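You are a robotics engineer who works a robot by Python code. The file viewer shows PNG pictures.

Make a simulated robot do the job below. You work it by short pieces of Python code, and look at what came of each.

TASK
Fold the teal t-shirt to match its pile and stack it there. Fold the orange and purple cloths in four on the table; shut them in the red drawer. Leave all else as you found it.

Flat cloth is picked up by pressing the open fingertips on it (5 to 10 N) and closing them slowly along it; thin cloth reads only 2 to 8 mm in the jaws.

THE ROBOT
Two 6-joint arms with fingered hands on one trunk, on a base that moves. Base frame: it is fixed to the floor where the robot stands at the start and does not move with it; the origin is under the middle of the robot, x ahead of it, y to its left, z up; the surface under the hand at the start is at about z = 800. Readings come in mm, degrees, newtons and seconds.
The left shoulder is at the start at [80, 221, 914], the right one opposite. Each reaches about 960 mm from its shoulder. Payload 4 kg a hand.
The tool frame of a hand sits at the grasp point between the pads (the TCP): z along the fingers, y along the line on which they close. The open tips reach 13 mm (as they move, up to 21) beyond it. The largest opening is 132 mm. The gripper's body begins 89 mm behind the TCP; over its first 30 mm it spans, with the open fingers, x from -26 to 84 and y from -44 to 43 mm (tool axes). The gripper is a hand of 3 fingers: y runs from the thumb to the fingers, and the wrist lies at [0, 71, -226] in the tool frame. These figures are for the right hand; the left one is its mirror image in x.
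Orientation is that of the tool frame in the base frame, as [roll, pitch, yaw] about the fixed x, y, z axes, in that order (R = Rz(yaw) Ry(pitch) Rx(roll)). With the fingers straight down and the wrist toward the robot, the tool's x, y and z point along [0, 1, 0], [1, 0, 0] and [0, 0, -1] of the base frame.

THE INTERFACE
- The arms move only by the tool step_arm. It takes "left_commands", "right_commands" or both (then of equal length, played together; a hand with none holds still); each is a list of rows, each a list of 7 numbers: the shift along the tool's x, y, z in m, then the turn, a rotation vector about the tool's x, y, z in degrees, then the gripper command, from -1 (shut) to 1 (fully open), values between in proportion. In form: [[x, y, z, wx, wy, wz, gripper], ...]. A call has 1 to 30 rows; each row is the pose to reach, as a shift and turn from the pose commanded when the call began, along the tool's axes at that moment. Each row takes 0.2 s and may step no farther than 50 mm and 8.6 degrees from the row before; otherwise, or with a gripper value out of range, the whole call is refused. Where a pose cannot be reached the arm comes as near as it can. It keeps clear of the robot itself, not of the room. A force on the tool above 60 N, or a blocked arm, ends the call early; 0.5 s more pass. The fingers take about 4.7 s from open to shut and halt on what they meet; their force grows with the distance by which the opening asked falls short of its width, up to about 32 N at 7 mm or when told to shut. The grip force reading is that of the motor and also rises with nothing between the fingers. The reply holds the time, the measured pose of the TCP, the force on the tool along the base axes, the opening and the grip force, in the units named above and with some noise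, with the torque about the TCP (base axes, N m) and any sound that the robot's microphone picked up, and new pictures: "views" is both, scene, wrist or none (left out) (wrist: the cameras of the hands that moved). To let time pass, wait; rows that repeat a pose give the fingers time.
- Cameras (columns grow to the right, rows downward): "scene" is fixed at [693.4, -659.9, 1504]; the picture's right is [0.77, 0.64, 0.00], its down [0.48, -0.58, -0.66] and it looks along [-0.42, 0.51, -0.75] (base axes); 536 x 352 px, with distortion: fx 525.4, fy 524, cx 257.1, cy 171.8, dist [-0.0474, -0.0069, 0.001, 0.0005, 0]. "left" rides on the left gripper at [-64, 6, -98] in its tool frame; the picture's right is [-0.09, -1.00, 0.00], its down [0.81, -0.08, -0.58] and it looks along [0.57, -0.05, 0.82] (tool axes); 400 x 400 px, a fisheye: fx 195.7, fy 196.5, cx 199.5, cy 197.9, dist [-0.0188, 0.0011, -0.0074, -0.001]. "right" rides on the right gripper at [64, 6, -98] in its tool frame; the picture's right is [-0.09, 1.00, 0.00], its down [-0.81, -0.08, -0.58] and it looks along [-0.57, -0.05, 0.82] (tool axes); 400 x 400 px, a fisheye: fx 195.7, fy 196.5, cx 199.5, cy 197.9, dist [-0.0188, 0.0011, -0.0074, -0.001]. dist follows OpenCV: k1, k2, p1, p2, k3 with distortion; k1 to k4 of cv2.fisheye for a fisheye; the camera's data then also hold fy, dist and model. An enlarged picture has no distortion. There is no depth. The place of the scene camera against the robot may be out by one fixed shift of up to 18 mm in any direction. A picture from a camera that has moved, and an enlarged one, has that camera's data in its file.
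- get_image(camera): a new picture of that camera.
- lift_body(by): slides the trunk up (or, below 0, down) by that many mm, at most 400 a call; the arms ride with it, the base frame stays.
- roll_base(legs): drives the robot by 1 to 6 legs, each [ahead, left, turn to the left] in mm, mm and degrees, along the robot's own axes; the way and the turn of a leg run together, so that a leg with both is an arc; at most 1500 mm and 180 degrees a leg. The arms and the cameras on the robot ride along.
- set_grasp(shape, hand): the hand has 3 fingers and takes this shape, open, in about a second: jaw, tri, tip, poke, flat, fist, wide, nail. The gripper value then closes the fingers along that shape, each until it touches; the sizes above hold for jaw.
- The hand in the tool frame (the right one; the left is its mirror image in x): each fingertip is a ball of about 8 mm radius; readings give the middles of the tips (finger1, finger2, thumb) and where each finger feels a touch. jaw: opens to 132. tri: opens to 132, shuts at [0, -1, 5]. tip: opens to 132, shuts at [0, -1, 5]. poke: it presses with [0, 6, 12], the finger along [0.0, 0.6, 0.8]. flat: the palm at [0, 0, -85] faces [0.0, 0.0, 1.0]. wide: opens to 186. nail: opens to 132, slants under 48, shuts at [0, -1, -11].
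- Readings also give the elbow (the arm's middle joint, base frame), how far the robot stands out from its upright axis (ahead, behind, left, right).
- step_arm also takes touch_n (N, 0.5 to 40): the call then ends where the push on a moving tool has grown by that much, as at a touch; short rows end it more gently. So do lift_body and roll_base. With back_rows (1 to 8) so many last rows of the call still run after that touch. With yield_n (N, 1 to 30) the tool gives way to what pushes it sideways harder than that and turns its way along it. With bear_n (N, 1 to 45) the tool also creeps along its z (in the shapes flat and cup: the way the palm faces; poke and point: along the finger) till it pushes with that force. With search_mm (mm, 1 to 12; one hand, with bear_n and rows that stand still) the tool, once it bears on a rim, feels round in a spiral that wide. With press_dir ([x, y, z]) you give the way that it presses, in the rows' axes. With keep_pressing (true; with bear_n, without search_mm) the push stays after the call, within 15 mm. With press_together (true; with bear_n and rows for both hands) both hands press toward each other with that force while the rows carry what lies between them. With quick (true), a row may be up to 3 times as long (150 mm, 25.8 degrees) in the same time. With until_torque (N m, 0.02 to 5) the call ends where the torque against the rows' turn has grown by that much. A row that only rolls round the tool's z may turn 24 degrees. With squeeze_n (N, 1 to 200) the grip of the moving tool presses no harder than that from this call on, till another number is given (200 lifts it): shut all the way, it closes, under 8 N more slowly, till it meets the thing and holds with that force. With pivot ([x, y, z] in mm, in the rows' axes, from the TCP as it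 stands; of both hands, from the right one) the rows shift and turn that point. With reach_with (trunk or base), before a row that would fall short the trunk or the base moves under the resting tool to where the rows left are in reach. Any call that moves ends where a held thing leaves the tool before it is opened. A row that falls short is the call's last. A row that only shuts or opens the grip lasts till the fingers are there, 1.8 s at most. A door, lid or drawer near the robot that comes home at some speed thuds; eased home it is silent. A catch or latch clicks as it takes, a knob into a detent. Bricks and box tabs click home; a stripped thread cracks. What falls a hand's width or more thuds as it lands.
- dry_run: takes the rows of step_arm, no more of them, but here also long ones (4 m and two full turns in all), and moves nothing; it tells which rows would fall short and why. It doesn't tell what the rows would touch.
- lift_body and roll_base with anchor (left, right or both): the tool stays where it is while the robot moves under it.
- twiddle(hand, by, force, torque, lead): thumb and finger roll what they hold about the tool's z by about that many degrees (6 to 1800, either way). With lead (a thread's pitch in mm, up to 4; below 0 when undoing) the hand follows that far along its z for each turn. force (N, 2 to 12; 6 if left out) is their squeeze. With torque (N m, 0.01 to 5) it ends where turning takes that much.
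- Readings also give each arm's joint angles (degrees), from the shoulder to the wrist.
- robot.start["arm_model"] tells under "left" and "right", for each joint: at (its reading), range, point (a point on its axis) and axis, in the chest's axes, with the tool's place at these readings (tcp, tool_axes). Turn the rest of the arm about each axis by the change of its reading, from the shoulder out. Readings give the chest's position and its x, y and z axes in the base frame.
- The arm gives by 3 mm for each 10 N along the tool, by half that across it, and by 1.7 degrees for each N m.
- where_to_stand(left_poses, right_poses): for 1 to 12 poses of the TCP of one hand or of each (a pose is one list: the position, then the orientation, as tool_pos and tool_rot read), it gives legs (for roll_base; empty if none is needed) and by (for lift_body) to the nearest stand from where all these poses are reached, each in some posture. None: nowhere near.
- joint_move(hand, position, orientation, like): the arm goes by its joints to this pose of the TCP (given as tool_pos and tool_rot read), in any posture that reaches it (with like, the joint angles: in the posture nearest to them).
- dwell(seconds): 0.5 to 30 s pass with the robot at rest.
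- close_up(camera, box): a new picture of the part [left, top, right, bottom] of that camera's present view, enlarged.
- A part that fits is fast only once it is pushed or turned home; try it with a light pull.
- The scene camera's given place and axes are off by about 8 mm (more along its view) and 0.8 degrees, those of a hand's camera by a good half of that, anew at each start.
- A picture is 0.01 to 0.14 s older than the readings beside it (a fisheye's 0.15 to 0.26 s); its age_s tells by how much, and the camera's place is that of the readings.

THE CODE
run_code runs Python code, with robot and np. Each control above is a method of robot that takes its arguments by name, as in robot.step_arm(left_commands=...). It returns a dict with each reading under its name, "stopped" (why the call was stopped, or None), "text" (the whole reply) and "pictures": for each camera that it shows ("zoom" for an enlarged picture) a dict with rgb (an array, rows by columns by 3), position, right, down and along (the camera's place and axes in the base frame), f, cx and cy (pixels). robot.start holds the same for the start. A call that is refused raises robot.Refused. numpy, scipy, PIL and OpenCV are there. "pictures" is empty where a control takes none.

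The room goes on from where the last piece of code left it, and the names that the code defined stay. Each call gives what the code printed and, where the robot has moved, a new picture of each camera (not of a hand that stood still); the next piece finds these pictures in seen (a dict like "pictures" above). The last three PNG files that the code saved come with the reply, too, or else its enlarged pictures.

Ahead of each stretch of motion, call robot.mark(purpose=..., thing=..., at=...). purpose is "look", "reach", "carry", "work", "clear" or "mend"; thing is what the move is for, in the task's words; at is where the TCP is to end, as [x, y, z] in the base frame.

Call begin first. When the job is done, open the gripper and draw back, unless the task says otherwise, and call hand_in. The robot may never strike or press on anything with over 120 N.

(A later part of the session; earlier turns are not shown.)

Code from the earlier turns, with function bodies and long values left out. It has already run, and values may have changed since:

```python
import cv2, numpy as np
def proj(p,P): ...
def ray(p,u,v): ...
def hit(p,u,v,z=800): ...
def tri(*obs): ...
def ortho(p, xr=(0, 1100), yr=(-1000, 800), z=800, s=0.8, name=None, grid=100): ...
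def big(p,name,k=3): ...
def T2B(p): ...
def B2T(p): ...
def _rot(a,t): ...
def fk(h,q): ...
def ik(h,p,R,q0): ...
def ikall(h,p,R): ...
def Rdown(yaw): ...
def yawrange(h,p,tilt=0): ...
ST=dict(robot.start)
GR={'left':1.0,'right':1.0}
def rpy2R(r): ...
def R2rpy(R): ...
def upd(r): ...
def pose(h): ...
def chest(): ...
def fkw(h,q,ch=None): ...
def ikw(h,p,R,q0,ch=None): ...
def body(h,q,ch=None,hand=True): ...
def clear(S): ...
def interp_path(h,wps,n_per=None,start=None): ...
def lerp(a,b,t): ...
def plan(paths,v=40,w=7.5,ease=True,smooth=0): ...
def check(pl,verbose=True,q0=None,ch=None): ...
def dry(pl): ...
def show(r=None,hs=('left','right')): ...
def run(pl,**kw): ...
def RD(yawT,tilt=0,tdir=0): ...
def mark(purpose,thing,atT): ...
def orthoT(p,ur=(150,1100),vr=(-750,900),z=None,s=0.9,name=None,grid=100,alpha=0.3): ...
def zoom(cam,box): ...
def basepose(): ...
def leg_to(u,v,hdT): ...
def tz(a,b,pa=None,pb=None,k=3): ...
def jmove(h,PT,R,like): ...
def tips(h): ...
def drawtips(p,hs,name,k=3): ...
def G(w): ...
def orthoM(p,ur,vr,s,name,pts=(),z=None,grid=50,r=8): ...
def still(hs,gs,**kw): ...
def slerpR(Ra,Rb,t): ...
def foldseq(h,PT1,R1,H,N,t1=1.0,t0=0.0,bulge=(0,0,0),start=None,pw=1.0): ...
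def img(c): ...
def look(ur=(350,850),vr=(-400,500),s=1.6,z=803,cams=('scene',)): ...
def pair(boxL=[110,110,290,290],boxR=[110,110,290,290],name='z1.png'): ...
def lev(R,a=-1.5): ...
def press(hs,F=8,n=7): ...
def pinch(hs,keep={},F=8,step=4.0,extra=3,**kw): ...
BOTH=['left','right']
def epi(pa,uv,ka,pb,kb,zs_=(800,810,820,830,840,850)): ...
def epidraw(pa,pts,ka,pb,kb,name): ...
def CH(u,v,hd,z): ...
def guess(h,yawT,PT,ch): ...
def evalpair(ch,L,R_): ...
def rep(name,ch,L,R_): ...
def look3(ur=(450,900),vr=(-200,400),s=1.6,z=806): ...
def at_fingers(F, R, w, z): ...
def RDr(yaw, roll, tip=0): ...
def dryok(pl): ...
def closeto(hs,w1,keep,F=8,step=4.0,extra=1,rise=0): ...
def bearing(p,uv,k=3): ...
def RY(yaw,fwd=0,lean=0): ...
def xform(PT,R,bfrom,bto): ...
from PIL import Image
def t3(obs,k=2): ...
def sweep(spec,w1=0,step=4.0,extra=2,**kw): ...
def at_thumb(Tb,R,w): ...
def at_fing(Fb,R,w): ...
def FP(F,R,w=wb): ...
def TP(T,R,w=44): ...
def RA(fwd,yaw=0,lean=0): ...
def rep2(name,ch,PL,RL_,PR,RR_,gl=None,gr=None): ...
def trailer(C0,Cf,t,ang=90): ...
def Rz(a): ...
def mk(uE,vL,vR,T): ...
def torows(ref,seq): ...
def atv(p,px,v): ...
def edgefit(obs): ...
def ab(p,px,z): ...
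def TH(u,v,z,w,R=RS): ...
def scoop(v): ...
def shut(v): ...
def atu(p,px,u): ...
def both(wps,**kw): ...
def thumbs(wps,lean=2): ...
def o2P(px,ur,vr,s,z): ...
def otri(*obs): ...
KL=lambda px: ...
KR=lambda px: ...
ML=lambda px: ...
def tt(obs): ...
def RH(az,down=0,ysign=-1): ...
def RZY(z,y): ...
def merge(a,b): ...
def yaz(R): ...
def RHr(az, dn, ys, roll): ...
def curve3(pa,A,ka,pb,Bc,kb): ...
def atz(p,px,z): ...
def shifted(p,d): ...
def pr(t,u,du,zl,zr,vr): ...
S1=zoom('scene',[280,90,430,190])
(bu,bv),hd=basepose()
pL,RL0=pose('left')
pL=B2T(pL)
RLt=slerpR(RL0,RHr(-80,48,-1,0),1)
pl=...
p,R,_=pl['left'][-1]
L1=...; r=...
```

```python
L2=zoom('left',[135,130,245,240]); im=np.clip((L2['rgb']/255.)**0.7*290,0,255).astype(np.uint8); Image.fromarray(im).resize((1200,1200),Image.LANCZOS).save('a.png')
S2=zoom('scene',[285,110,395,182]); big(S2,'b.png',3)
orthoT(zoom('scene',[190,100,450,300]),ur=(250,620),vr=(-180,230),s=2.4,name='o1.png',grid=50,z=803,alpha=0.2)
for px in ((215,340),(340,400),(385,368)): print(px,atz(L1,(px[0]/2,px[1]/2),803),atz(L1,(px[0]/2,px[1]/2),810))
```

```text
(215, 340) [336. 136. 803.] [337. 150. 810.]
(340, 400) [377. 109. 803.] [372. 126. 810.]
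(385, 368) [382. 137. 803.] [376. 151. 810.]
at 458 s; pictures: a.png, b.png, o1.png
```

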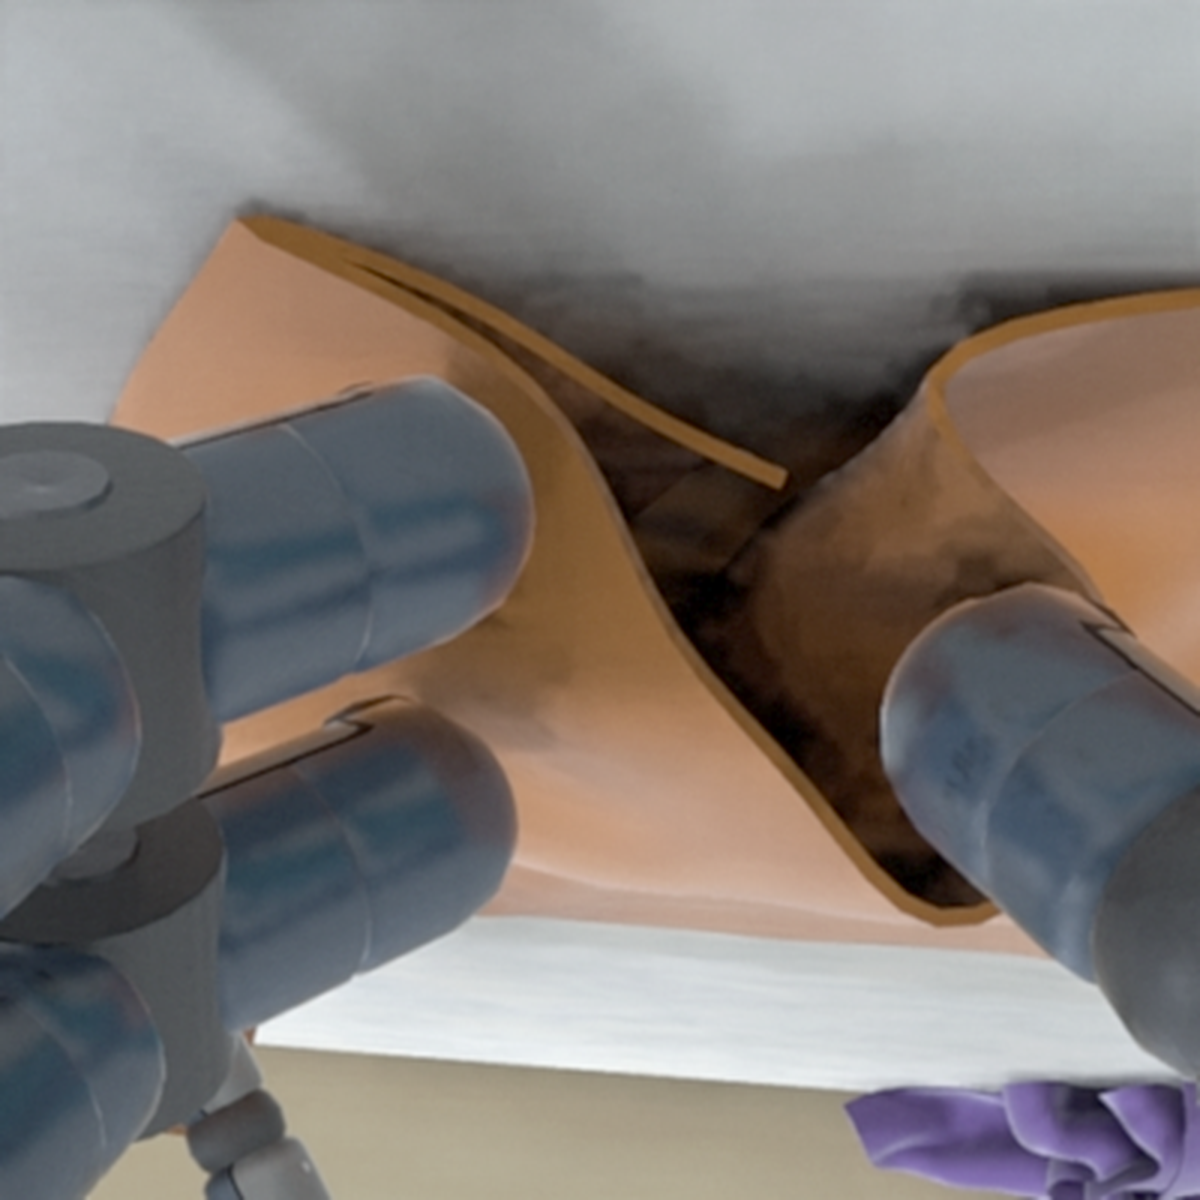

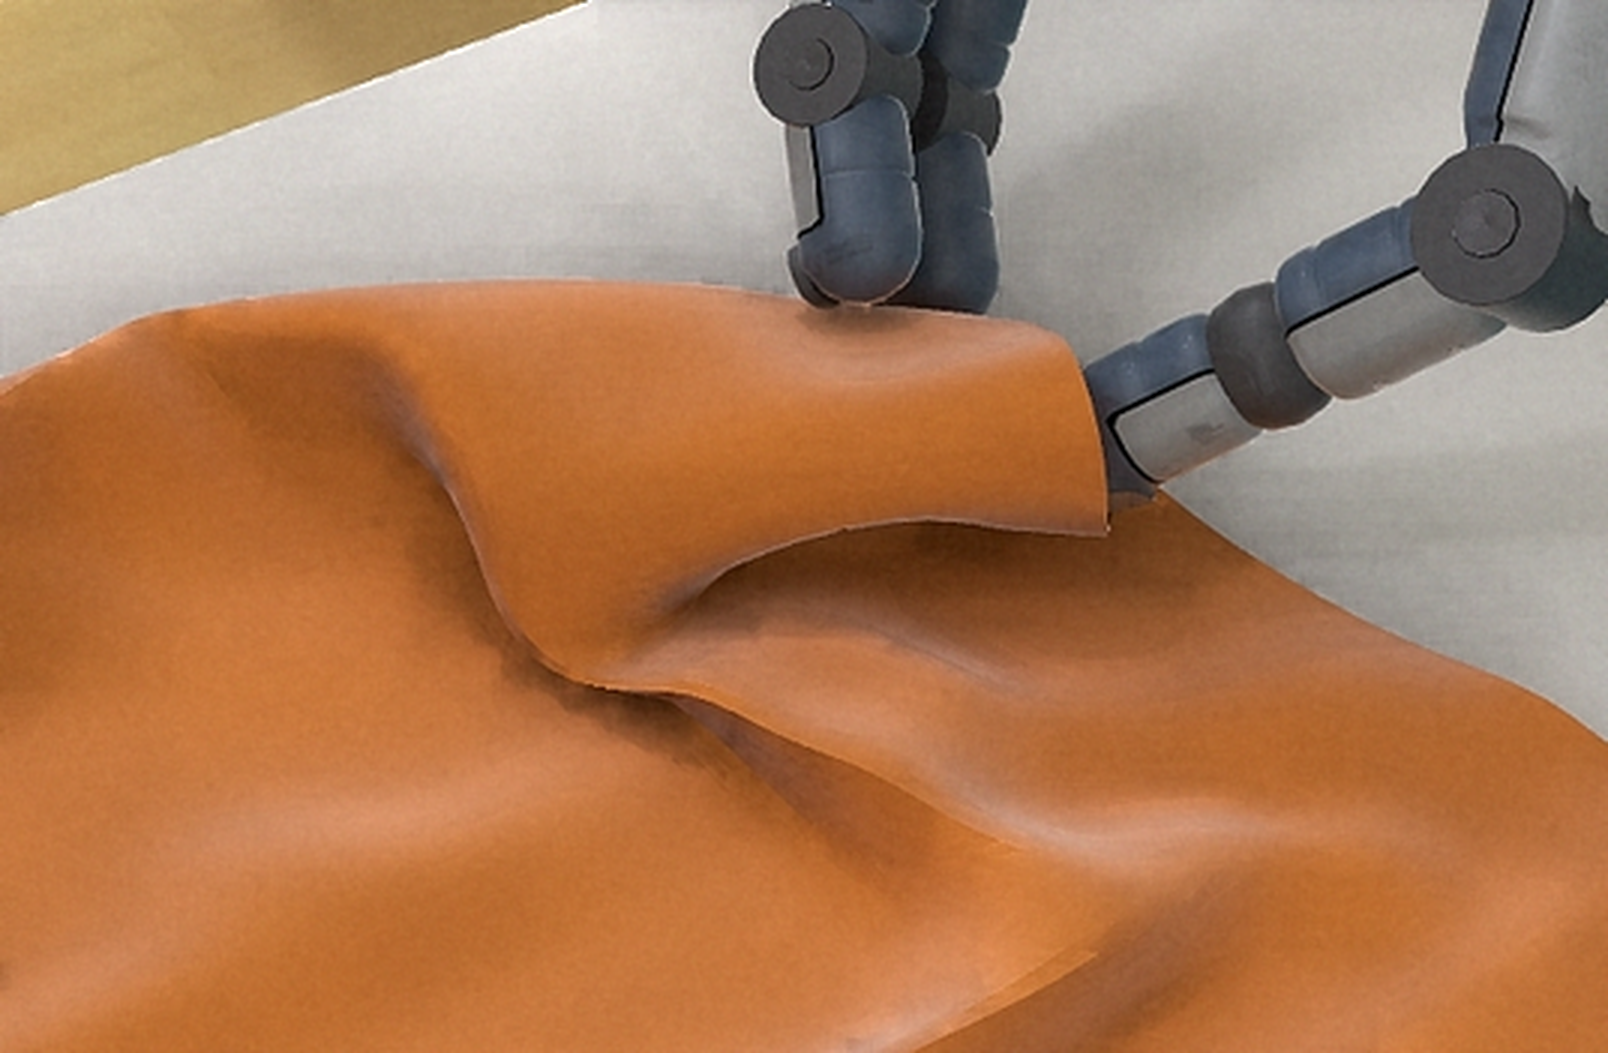

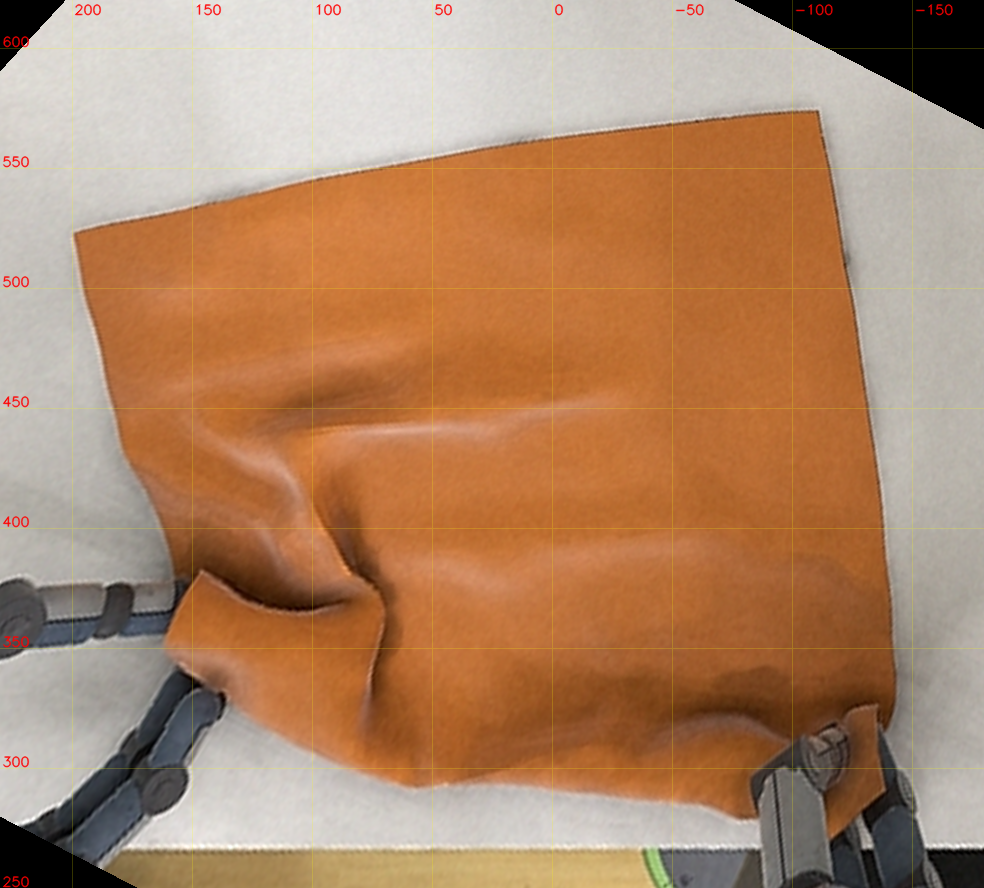

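```python
def corner_pose(Cn,ea,eb,w=32,at=48,bt=8,af=13.5):
    """Cn corner; ea: unit vector along the far edge into the cloth; eb: along the side edge. returns thumb ball, yaw"""
    Cn=np.array(Cn,float); ea=np.array(ea,float); eb=np.array(eb,float); ea/=np.linalg.norm(ea); eb/=np.linalg.norm(eb)
    L=w+17; bf=bt+np.sqrt(L**2-(at-af)**2); Tb=Cn+at*ea+bt*eb; Fb=Cn+af*ea+bf*eb; d=Fb-Tb
    return np.r_[Tb,0], np.degrees(np.arctan2(d[1],d[0]))
TbL,yL=corner_pose([521,193],[22,-100],[-100,-22]); TbR,yR=corner_pose([572,-117],[-6,100],[-100,-16]); print(TbL,yL,TbR,yR)
RLd=lev(RD(yL),-1.5); RRd=lev(RD(yR),-1.5)
PL=at_thumb(TbL,RLd,32); PR=at_thumb(TbR,RRd,32); PL[2]=PR[2]=860; print(PL,PR)
mark('clear','orange cloth',[345,-110,885])
r=still(['right'],[G(32)]*2)
pL=B2T(pose('left')[0]); pR=B2T(pose('right')[0])
sh=np.array([125,0,0.])
pl=plan({'left':[(T2B(pL+[0,8,30]),None,G(28)),(T2B(PL-sh+[0,0,15]),RLd,G(32))],'right':[(T2B(pR+[5,-5,35]),None,None),(T2B(PR-sh+[0,0,15]),RRd,G(32))]},v=30,w=8,smooth=1); check(pl)
if dryok(pl):
    mark('reach','orange cloth',PR); r=run(pl)
    (bu,bv),hd=basepose(); r=upd(robot.roll_base(legs=[leg_to(bu+125,bv,0)])); show(r)
    for h,n,vr in (('left','o1.png',(70,270)),('right','o2.png',(-200,0))):
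        orthoM(img(h),ur=(440,640),vr=vr,s=4,name=n,pts=[B2T(t) for t in tips(h)],z=803)
```

```text
[523.5 144.4   0. ] 147.65202030817898 [561.2 -70.4   0. ] -128.95961771996778
[502.5 157.7 860. ] [545.6 -89.7 860. ]
left rows 10 ikerr 0.0 jump 5 clear {'table': 48, 'wallL': 477, 'wallR': 770, 'wallB': 623} 
   qmin [  1. -10.  86.  23. -60. 141.] qmax [ 18.  -7.  99.  55. -46. 161.] end [  1.  -7.  99.  23. -60. 141.]
right rows 10 ikerr 0.0 jump 3 clear {'table': 98, 'wallL': 859, 'wallR': 341, 'wallB': 563} 
   qmin [-16. -14.  87.  24. -60. 139.] qmax [ -2.   4.  98.  44. -49. 143.] end [-16.   4.  87.  24. -60. 139.]
   arm-arm 122
left T [501.2 157.7 875.6] yaw 147 z [  -2.    1. -100.] F [-2.2  1.4  0. ] w 31.5 gf 0.0 q [  1.  -8. 100.  23. -60. 141.]
right T [544.7 -89.9 876.1] yaw -129 z [  -1.   -2. -100.] F [-0.3 -0.6  0.3] w 33.0 gf 0.0 q [-16.   4.  88.  24. -60. 139.]
t 463.9 chestT [  34.5  -31.7 1504.9] base [15.3, -43.9, -23.3]
at 464 s; pictures: scene, right, left, o1.png, o2.png
```

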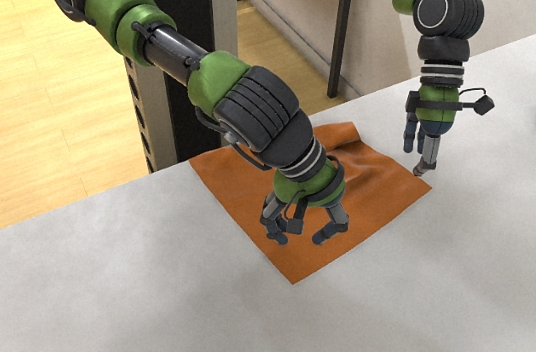

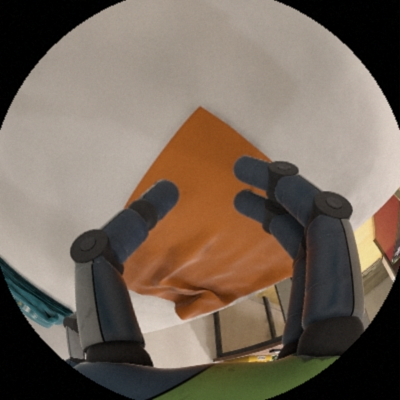

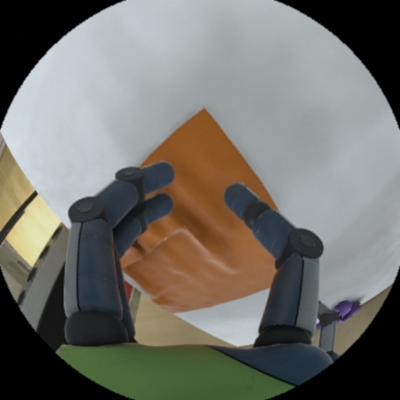

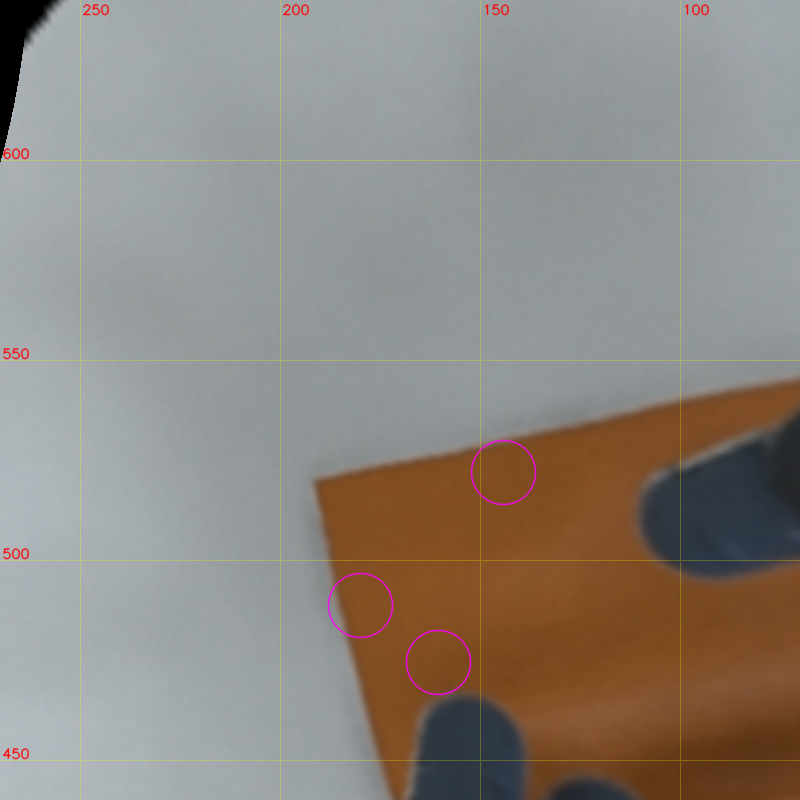

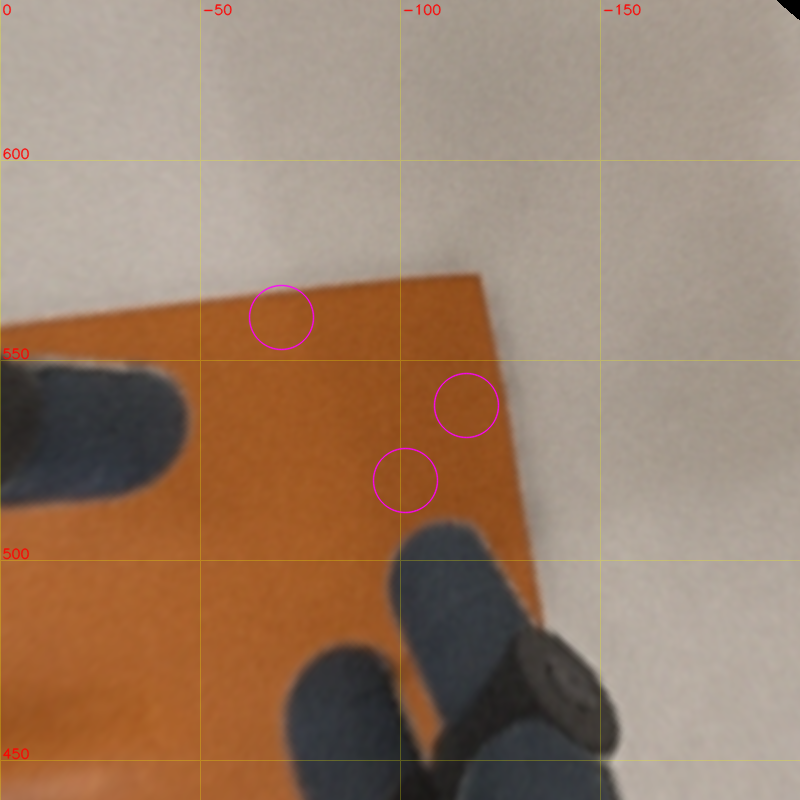

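```python
PL=B2T(pose('left')[0])+[-2,-2,0]; PR=B2T(pose('right')[0])+[-3,-2,0]; PL[2]=PR[2]=818
mark('reach','orange cloth',PR)
r=run(plan({'left':[(T2B(PL+[0,0,12]),RLd,None),(T2B(PL),RLd,None)],'right':[(T2B(PR+[0,0,12]),RRd,None),(T2B(PR),RRd,None)]},v=22))
r=press(BOTH,7,5); show(r)
T0={h:B2T(tips(h)[2]) for h in BOTH}; print(T0)
mark('work','orange cloth',PR)
r=pinch(BOTH,{'left':-1,'right':-1},7); show(r)
pair(); big(img('scene'),'s.png',2)
```

```text
left T [500.5 155.3 815. ] yaw 147 z [  -1.    1. -100.] F [-2.9  0.5  7. ] w 32.1 gf 0.1 q [  1.  -6.  88.  26. -51. 136.]
right T [543.  -91.3 815.1] yaw -129 z [  -1.   -1. -100.] F [-1.5  0.   7.6] w 32.1 gf 0.1 q [-16.   5.  76.  28. -51. 132.]
t 466.7 chestT [  34.  -32. 1505.] base [15.2, -43.9, -23.3]
{'left': array([520.4, 141.3, 810.3]), 'right': array([557.9, -72.1, 810.7])}
STOPPED: stopped in row 4 (right hand): the held thing left the tool; the commanded pose is now the measured one
left T [503.4 153.3 812.5] yaw 147 z [  -2.    1. -100.] F [-1.3  0.8  2. ] w 9.2 gf 19.5 q [  0.  -6.  87.  26. -50. 136.]
right T [545.3 -88.7 814.1] yaw -129 z [  -1.   -2. -100.] F [ 0.3 -0.2  6.4] w 14.7 gf 0.1 q [-16.   6.  75.  28. -50. 133.]
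t 468.0 chestT [  34.9  -31.9 1505. ] base [15.3, -43.9, -23.3]
at 468 s; pictures: scene, right, left, z1.png, s.png
```

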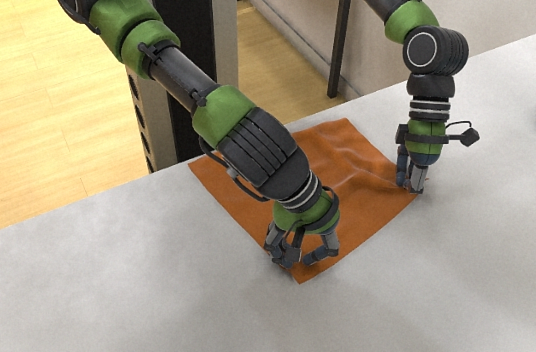

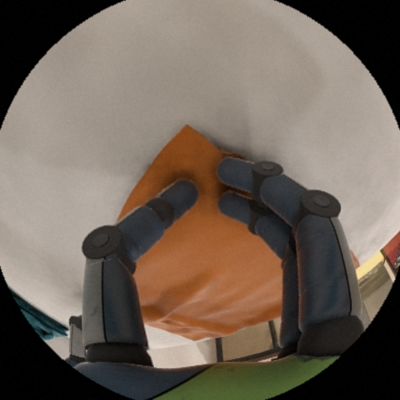

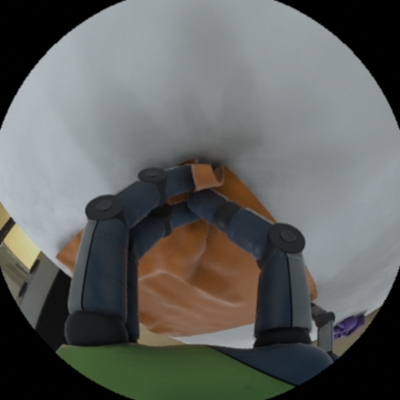

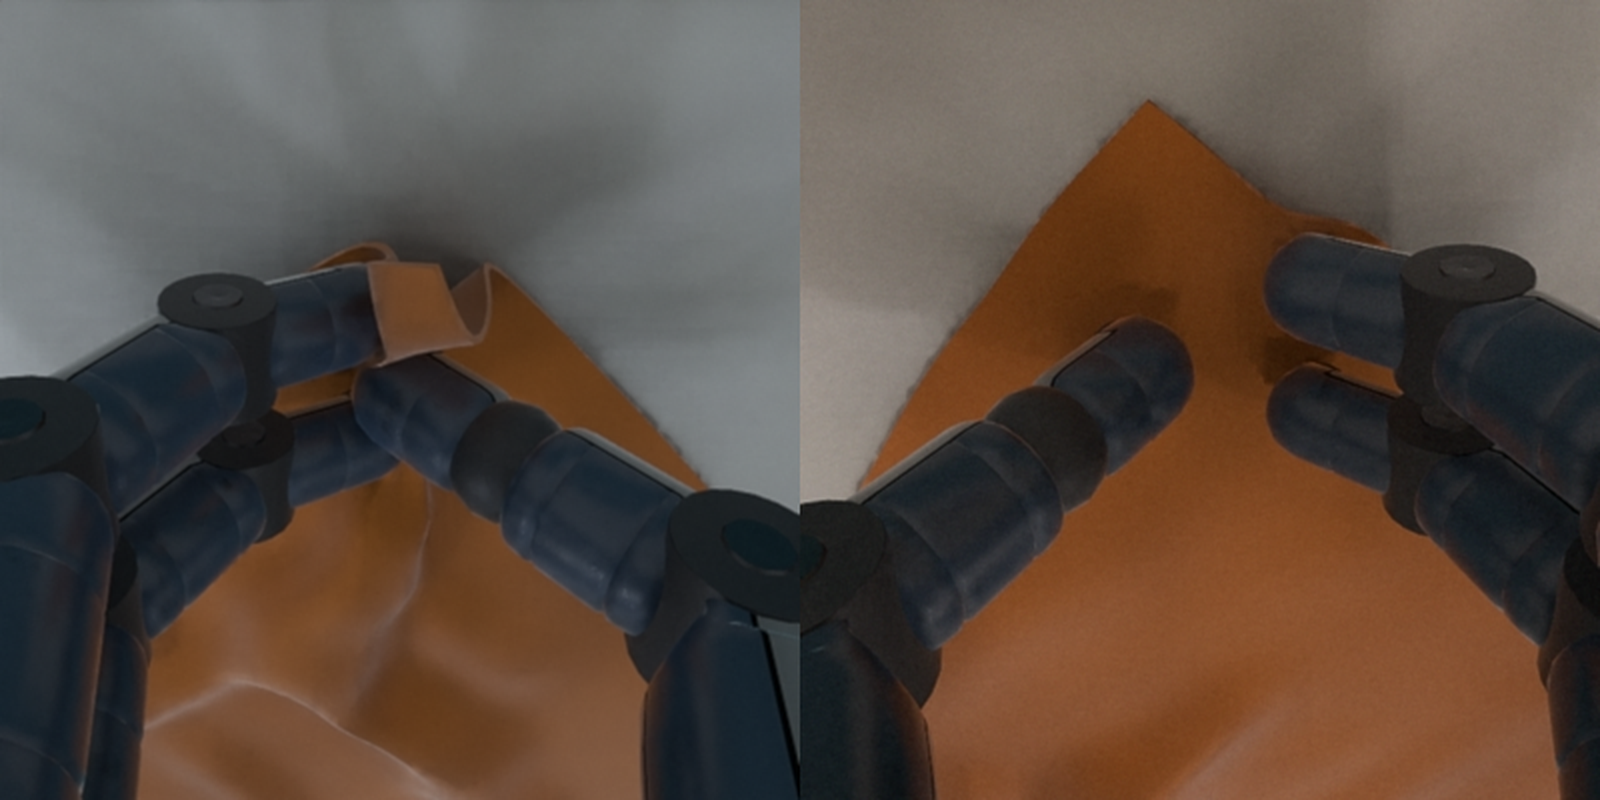

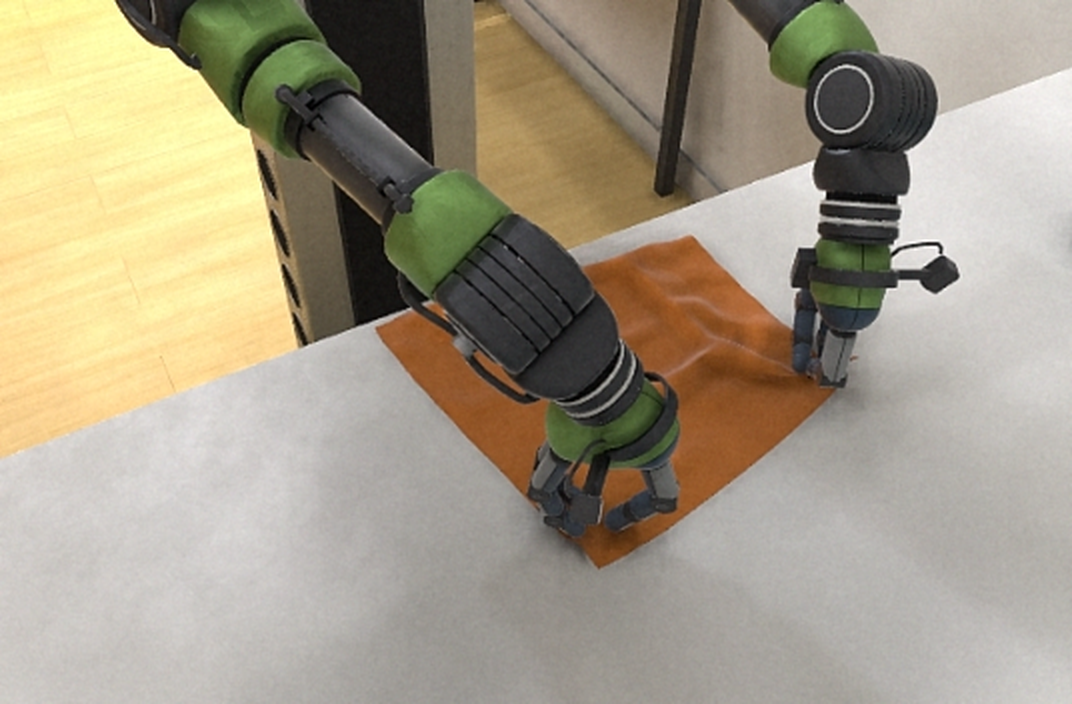

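```python
orthoT(img('scene'),ur=(220,620),vr=(-200,230),s=2.2,name='o1.png',grid=50,z=803,alpha=0.2)
orthoM(img('right'),ur=(440,640),vr=(-200,0),s=4,name='o2.png',pts=[B2T(t) for t in tips('right')],z=803)
big(zoom('scene',[290,100,400,172]),'a.png',2); print(GR)
```

```text
{'left': -1, 'right': -1}
at 468 s; pictures: o1.png, o2.png, a.png
```

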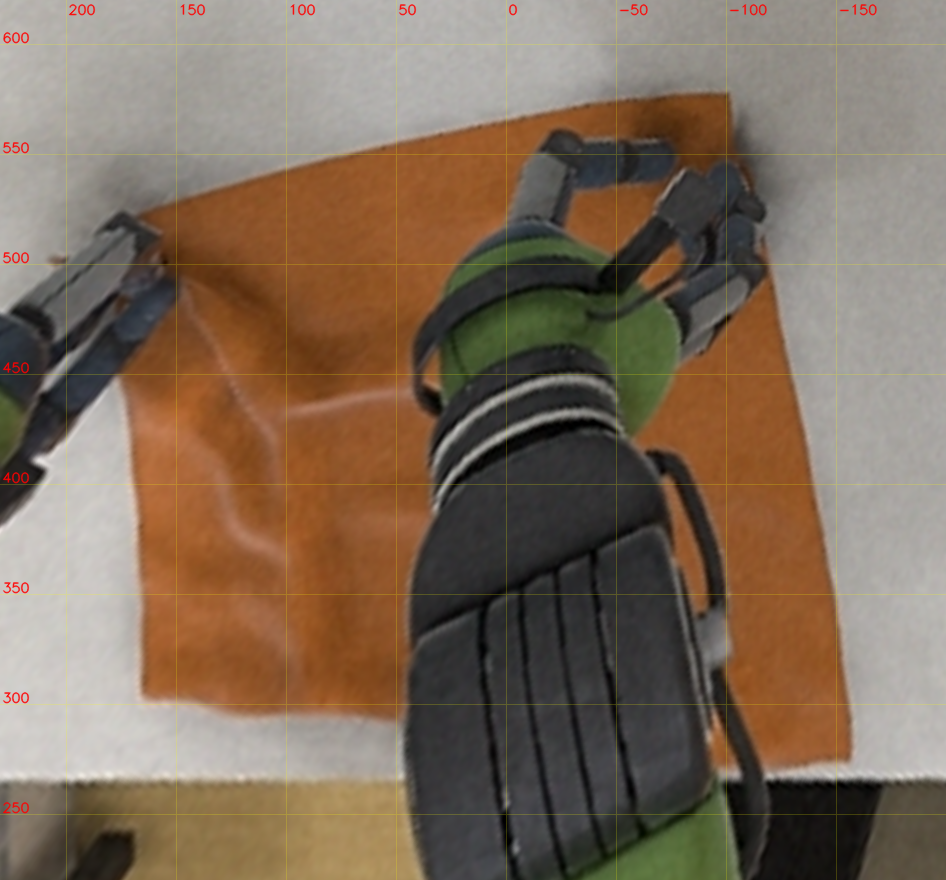

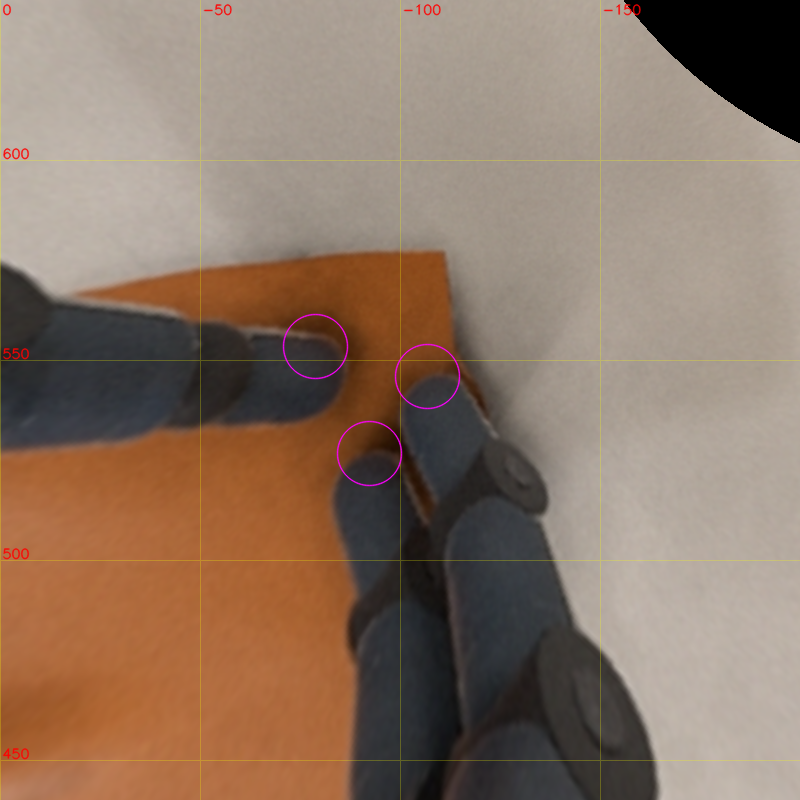

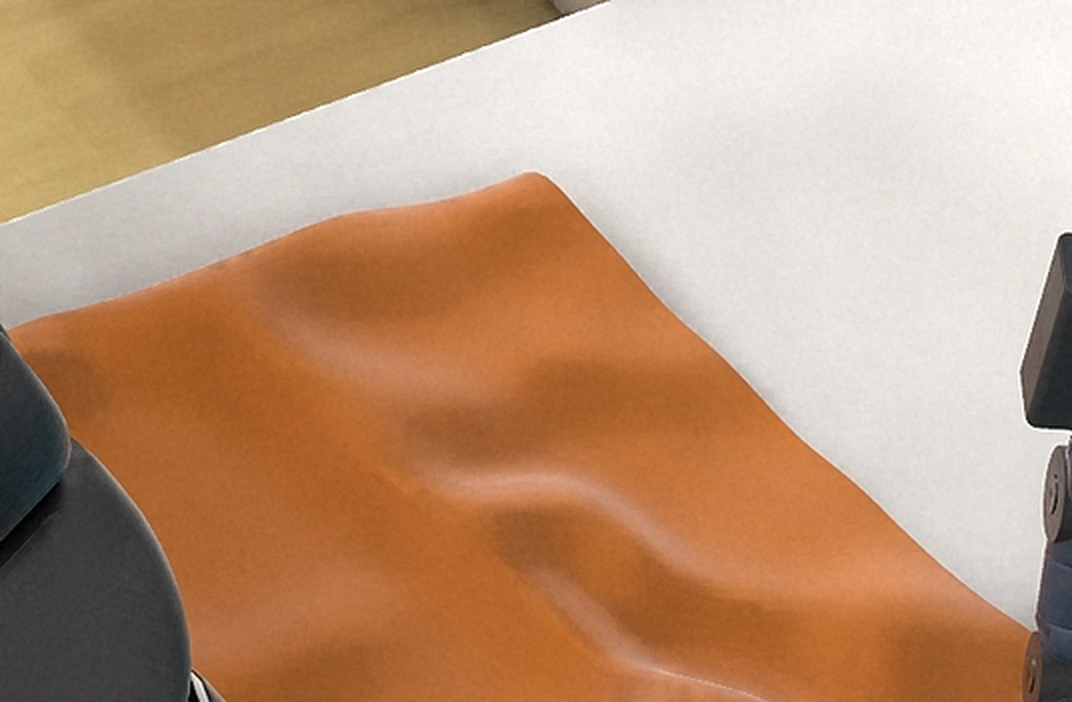

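```python
GR['right']=G(15)
TbR,yR=corner_pose([577,-111],[-6,100],[-100,-13],w=34,at=50,bt=9,af=15); RRd=lev(RD(yR),-2.5)
PR=at_thumb(TbR,RRd,34); PR[2]=818; print(PR,yR)
pR=B2T(pose('right')[0]); mark('mend','orange cloth',PR)
pl=plan({'right':[(T2B(pR+[0,0,14]),None,G(22)),(T2B(PR+[0,0,11]),RRd,G(34)),(T2B(PR+[0,0,11]),RRd,G(34))]},v=12,ease=False)
pl['right']+= [pl['right'][-1],(T2B(PR+[0,0,4]),RRd,G(34)),(T2B(PR),RRd,G(34))]
pl['left']=[(*pose('left'),-1)]*len(pl['right'])
r=run(pl); r=press(['right'],8,5); show(r,['right']); print(np.round([B2T(t) for t in tips('right')],1))
T0['right']=B2T(tips('right')[2])
r=pinch(['right'],{'right':0},8); show(r)
pair()
```

```text
[548.1 -81.7 818. ] -131.1322880282041
right T [549.  -80.9 816.1] yaw -131 z [  -3.   -3. -100.] F [-0.7  0.7 10.1] w 33.0 gf 0.1 q [-18.   7.  74.  25. -50. 138.]
t 471.5 chestT [  34.5  -31.5 1505. ] base [15.2, -43.9, -23.3]
[[ 540.8 -108.4  811. ]
 [ 523.1  -91.8  812.3]
 [ 565.2  -61.9  810.9]]
STOPPED: stopped in row 3 (right hand): the held thing left the tool; the commanded pose is now the measured one
left T [502.9 153.9 813.3] yaw 147 z [  -2.    1. -100.] F [-1.7  1.4  0.5] w 5.5 gf 31.8 q [  0.  -6.  87.  26. -51. 136.]
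right T [548.5 -81.4 814.4] yaw -131 z [  -3.   -3. -100.] F [-1.  -1.5  8.5] w 20.9 gf 0.1 q [-18.   7.  74.  24. -50. 138.]
t 473.3 chestT [  34.8  -31.7 1505. ] base [15.2, -43.9, -23.3]
at 474 s; pictures: scene, right, z1.png
```

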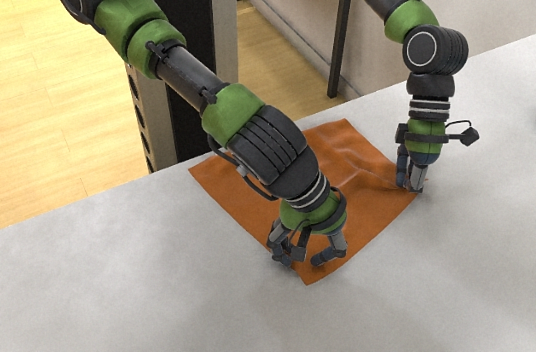

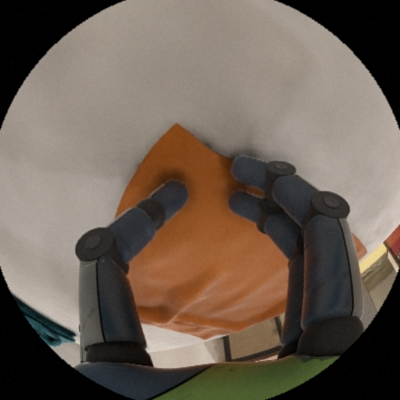

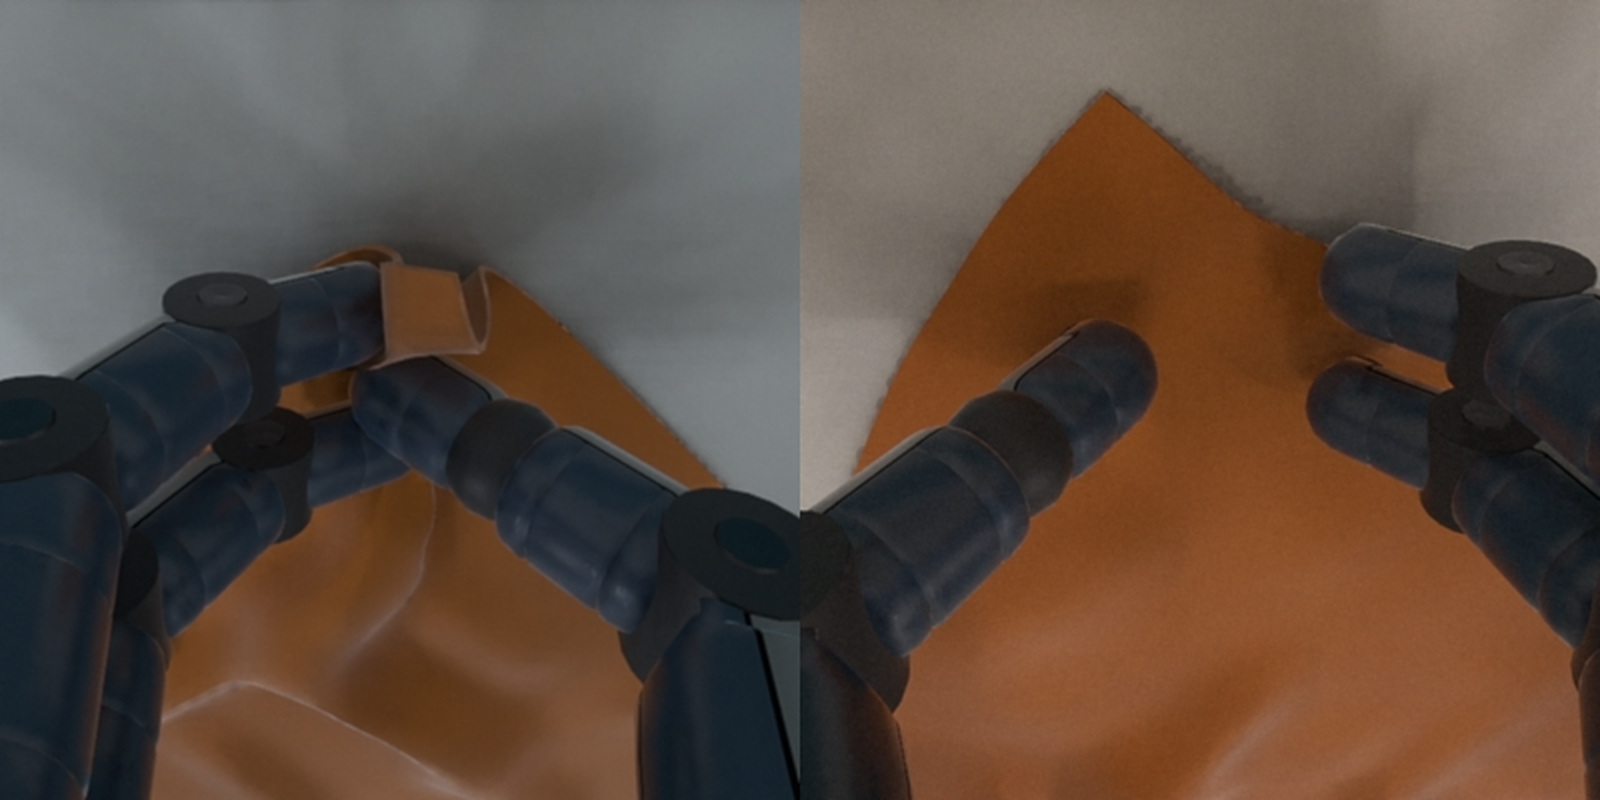

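```python
print([k for k in ST]); 
for k in ST:
    if 'touch' in k or 'torque' in k or 'fingertips' in k: print(k,ST[k])
print(np.round([B2T(t) for t in tips('right')],1))
orthoM(img('right'),ur=(440,640),vr=(-200,0),s=4,name='o2.png',pts=[B2T(t) for t in tips('right')],z=803)
big(zoom('scene',[255,225,375,300]),'a.png',2)
```

```text
['stopped', 'text', 'clock', 'left_tool_pos', 'left_tool_rot', 'left_ft_force', 'left_moment', 'left_gripper_width', 'left_grasp_force', 'left_shape', 'left_fingertips', 'left_joint angles', 'left_elbow', 'right_tool_pos', 'right_tool_rot', 'right_ft_force', 'right_moment', 'right_gripper_width', 'right_grasp_force', 'right_shape', 'right_fingertips', 'right_joint angles', 'right_elbow', 'trunk travel left (down, up)', 'robot x, y, heading', 'stands out', 'chest position', 'chest axes', 'pictures', 'arm_model', "left joints allow a turn about the tool's z of", "right joints allow a turn about the tool's z of", 'left_mean force', 'right_mean force', 'right_touch', 'left_still pressing with', 'stopped in row 4 (right hand)', 'stopped in row 3 (right hand)']
left_fingertips [[-12.0, 7.8, 4.1], [12.4, 1.4, 0.5], [0.0, -2.3, -1.4]]
right_fingertips [[11.5, 19.0, 4.7], [-12.0, 19.1, 4.8], [-0.2, -15.4, 3.0]]
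right_touch [[16.0, 17.8, 14.4], None, None]
[[ 544.6 -103.5  810.6]
 [ 526.8  -88.1  810.5]
 [ 558.4  -69.8  810.7]]
at 474 s; pictures: o2.png, a.png
```

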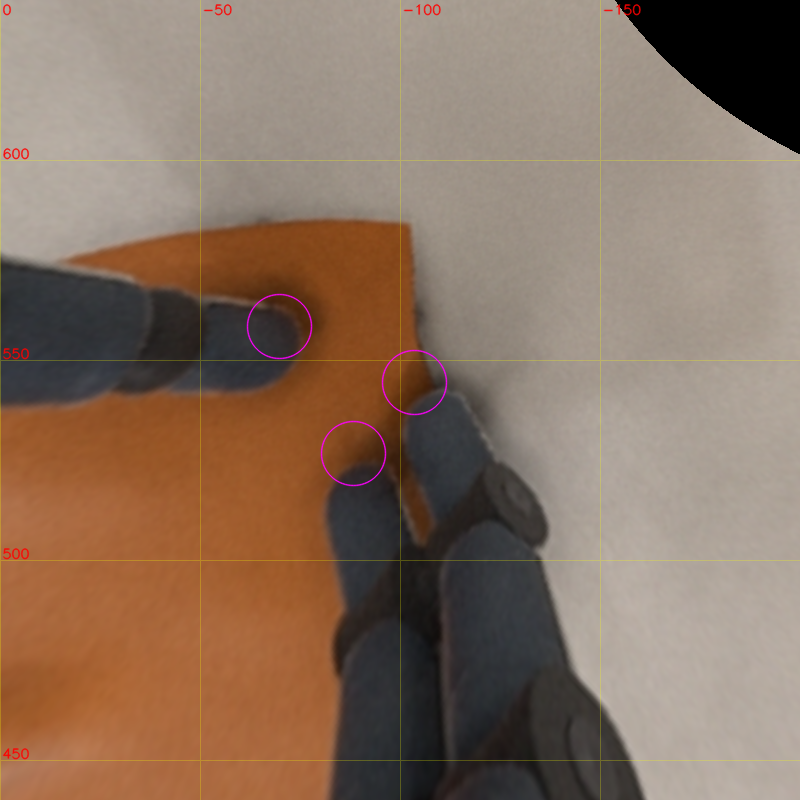

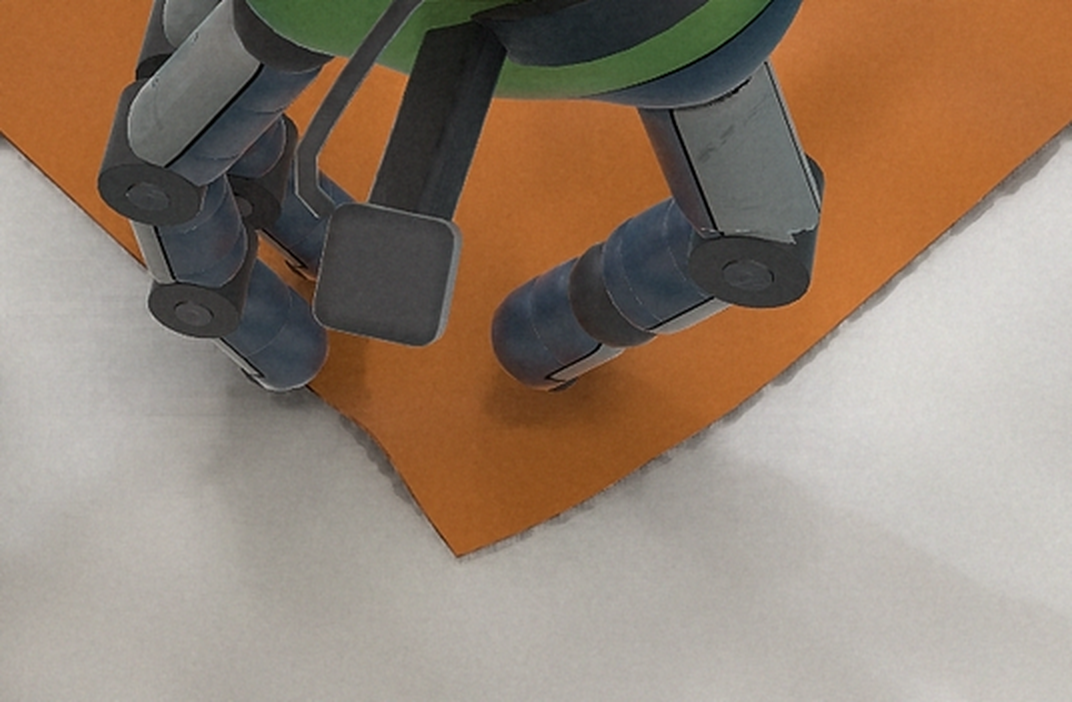

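```python
print('M now',B2T(np.array(ST['right_moment'])*1000))
GR['right']=G(21)
TbR,yR=corner_pose([580,-106],[-4,100],[-100,-14],w=42,at=59,bt=11,af=20); RRd=lev(RD(yR),-4.0)
PR=at_thumb(TbR,RRd,42); PR[2]=819; print(PR,yR)
pR=B2T(pose('right')[0]); mark('mend','orange cloth',PR)
pl=plan({'right':[(T2B(pR+[0,0,14]),None,G(24)),(T2B(PR+[0,0,11]),RRd,G(42))]},v=12,ease=False)
pl['right']+= [pl['right'][-1]]*2
r=run(pl); M0=np.array(ST['right_moment']); F0=np.array(ST['right_ft_force'])
r=run({'right':[(T2B(PR+[0,0,4]),RRd,G(42)),(T2B(PR),RRd,G(42))]}); ST['right_touch']=None
r=press(['right'],9,5); show(r,['right']); print(np.round([B2T(t) for t in tips('right')],1)); print(ST['right_touch'])
R=pose('right')[1]; dF=R.T@(np.array(ST['right_ft_force'])-F0); dM=R.T@(np.array(ST['right_moment'])-M0)*1000; print(dF,dM,'centre of pressure x,y',-dM[1]/dF[2],dM[0]/dF[2])
orthoM(img('right'),ur=(440,640),vr=(-200,0),s=4,name='o2.png',pts=[B2T(t) for t in tips('right')],z=803)
```

```text
M now [57.7 -8.1  0. ]
[546.5 -70.2 819. ] -133.15083173043817
right T [547.2 -69.8 815.6] yaw -133 z [  -4.   -4. -100.] F [-0.8  0.2  8.5] w 41.4 gf 0.0 q [-20.   8.  73.  21. -49. 144.]
t 478.0 chestT [  34.9  -31.5 1505. ] base [15.2, -43.9, -23.3]
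[[535.7 -99.4 812.1]
 [518.5 -82.3 810.7]
 [566.9 -48.7 811.2]]
None
[-1.4  0.9 -8.4] [245.1  63.9  -5.9] centre of pressure x,y 7.635207879717618 -29.298636813325817
at 478 s; pictures: scene, right, o2.png
```

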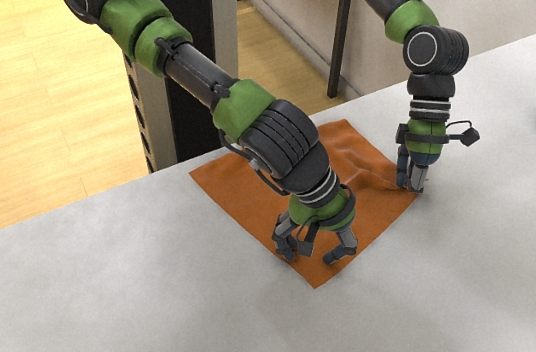

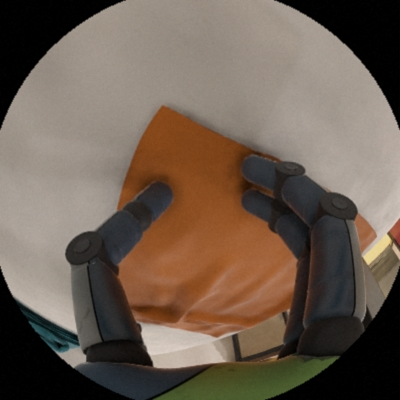

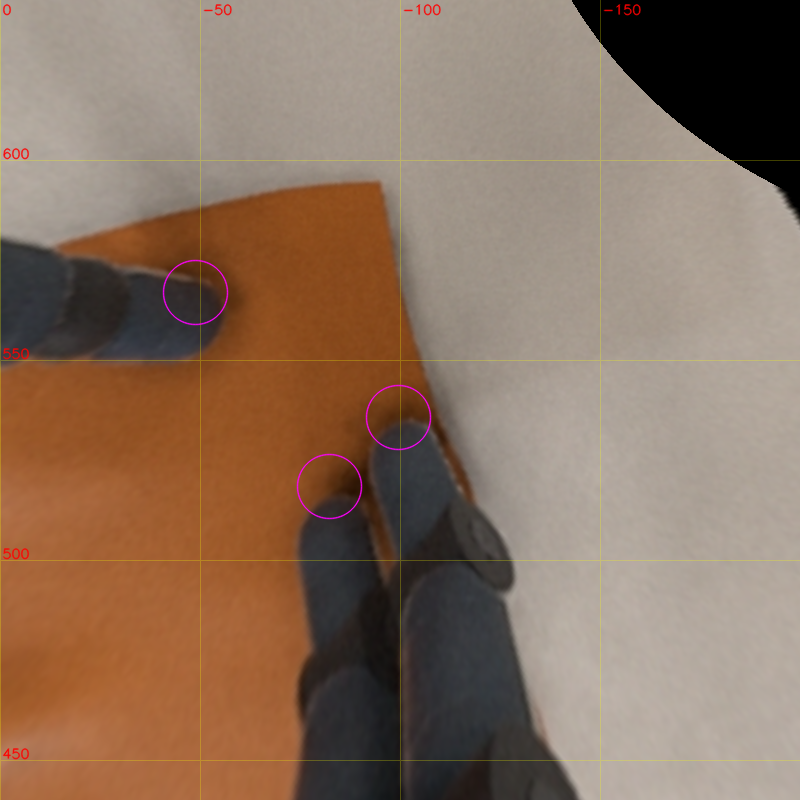

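```python
def cop(h,F0,M0):
    R=pose(h)[1]; dF=R.T@(np.array(ST[h+'_ft_force'])-F0); dM=R.T@(np.array(ST[h+'_moment'])-M0)*1000
    return np.round([-dF[2],-dM[1]/dF[2],dM[0]/dF[2]],1)
def tiltpress(h,a,F=9,n=4):
    rows=[[0,0,0,float(a),0,0,float(GR[h])]]*n
    return upd(robot.step_arm(**{h+'_commands':rows},bear_n=F))
r=tiltpress('right',1.2); print(cop('right',F0,M0), ST['right_fingertips'], np.round([B2T(t) for t in tips('right')],1))
```

```text
[  8.7   2.1 -21.6] [[12.0, 29.1, 5.2], [-12.3, 28.4, 6.5], [-0.1, -29.5, 3.5]] [[ 535.5 -100.   811.9]
 [ 518.3  -82.9  810.6]
 [ 567.   -49.1  811.2]]
at 479 s; pictures: scene
```

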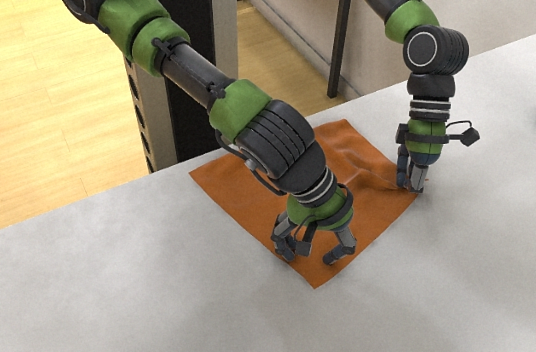

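```python
r=tiltpress('right',1.2); print(cop('right',F0,M0), ST['right_fingertips'], np.round([B2T(t) for t in tips('right')],1), np.round(B2T(pose('right')[1][:,1]*100),1))
```

```text
[ 6.  -0.2 -3.7] [[12.4, 22.2, 4.0], [-11.4, 21.5, 4.1], [0.0, -24.9, 2.8]] [[540.2 -95.3 810.3]
 [523.4 -78.4 810.1]
 [563.6 -52.6 810.2]] [-68.8 -72.5   2.6]
at 481 s; pictures: scene, right
```

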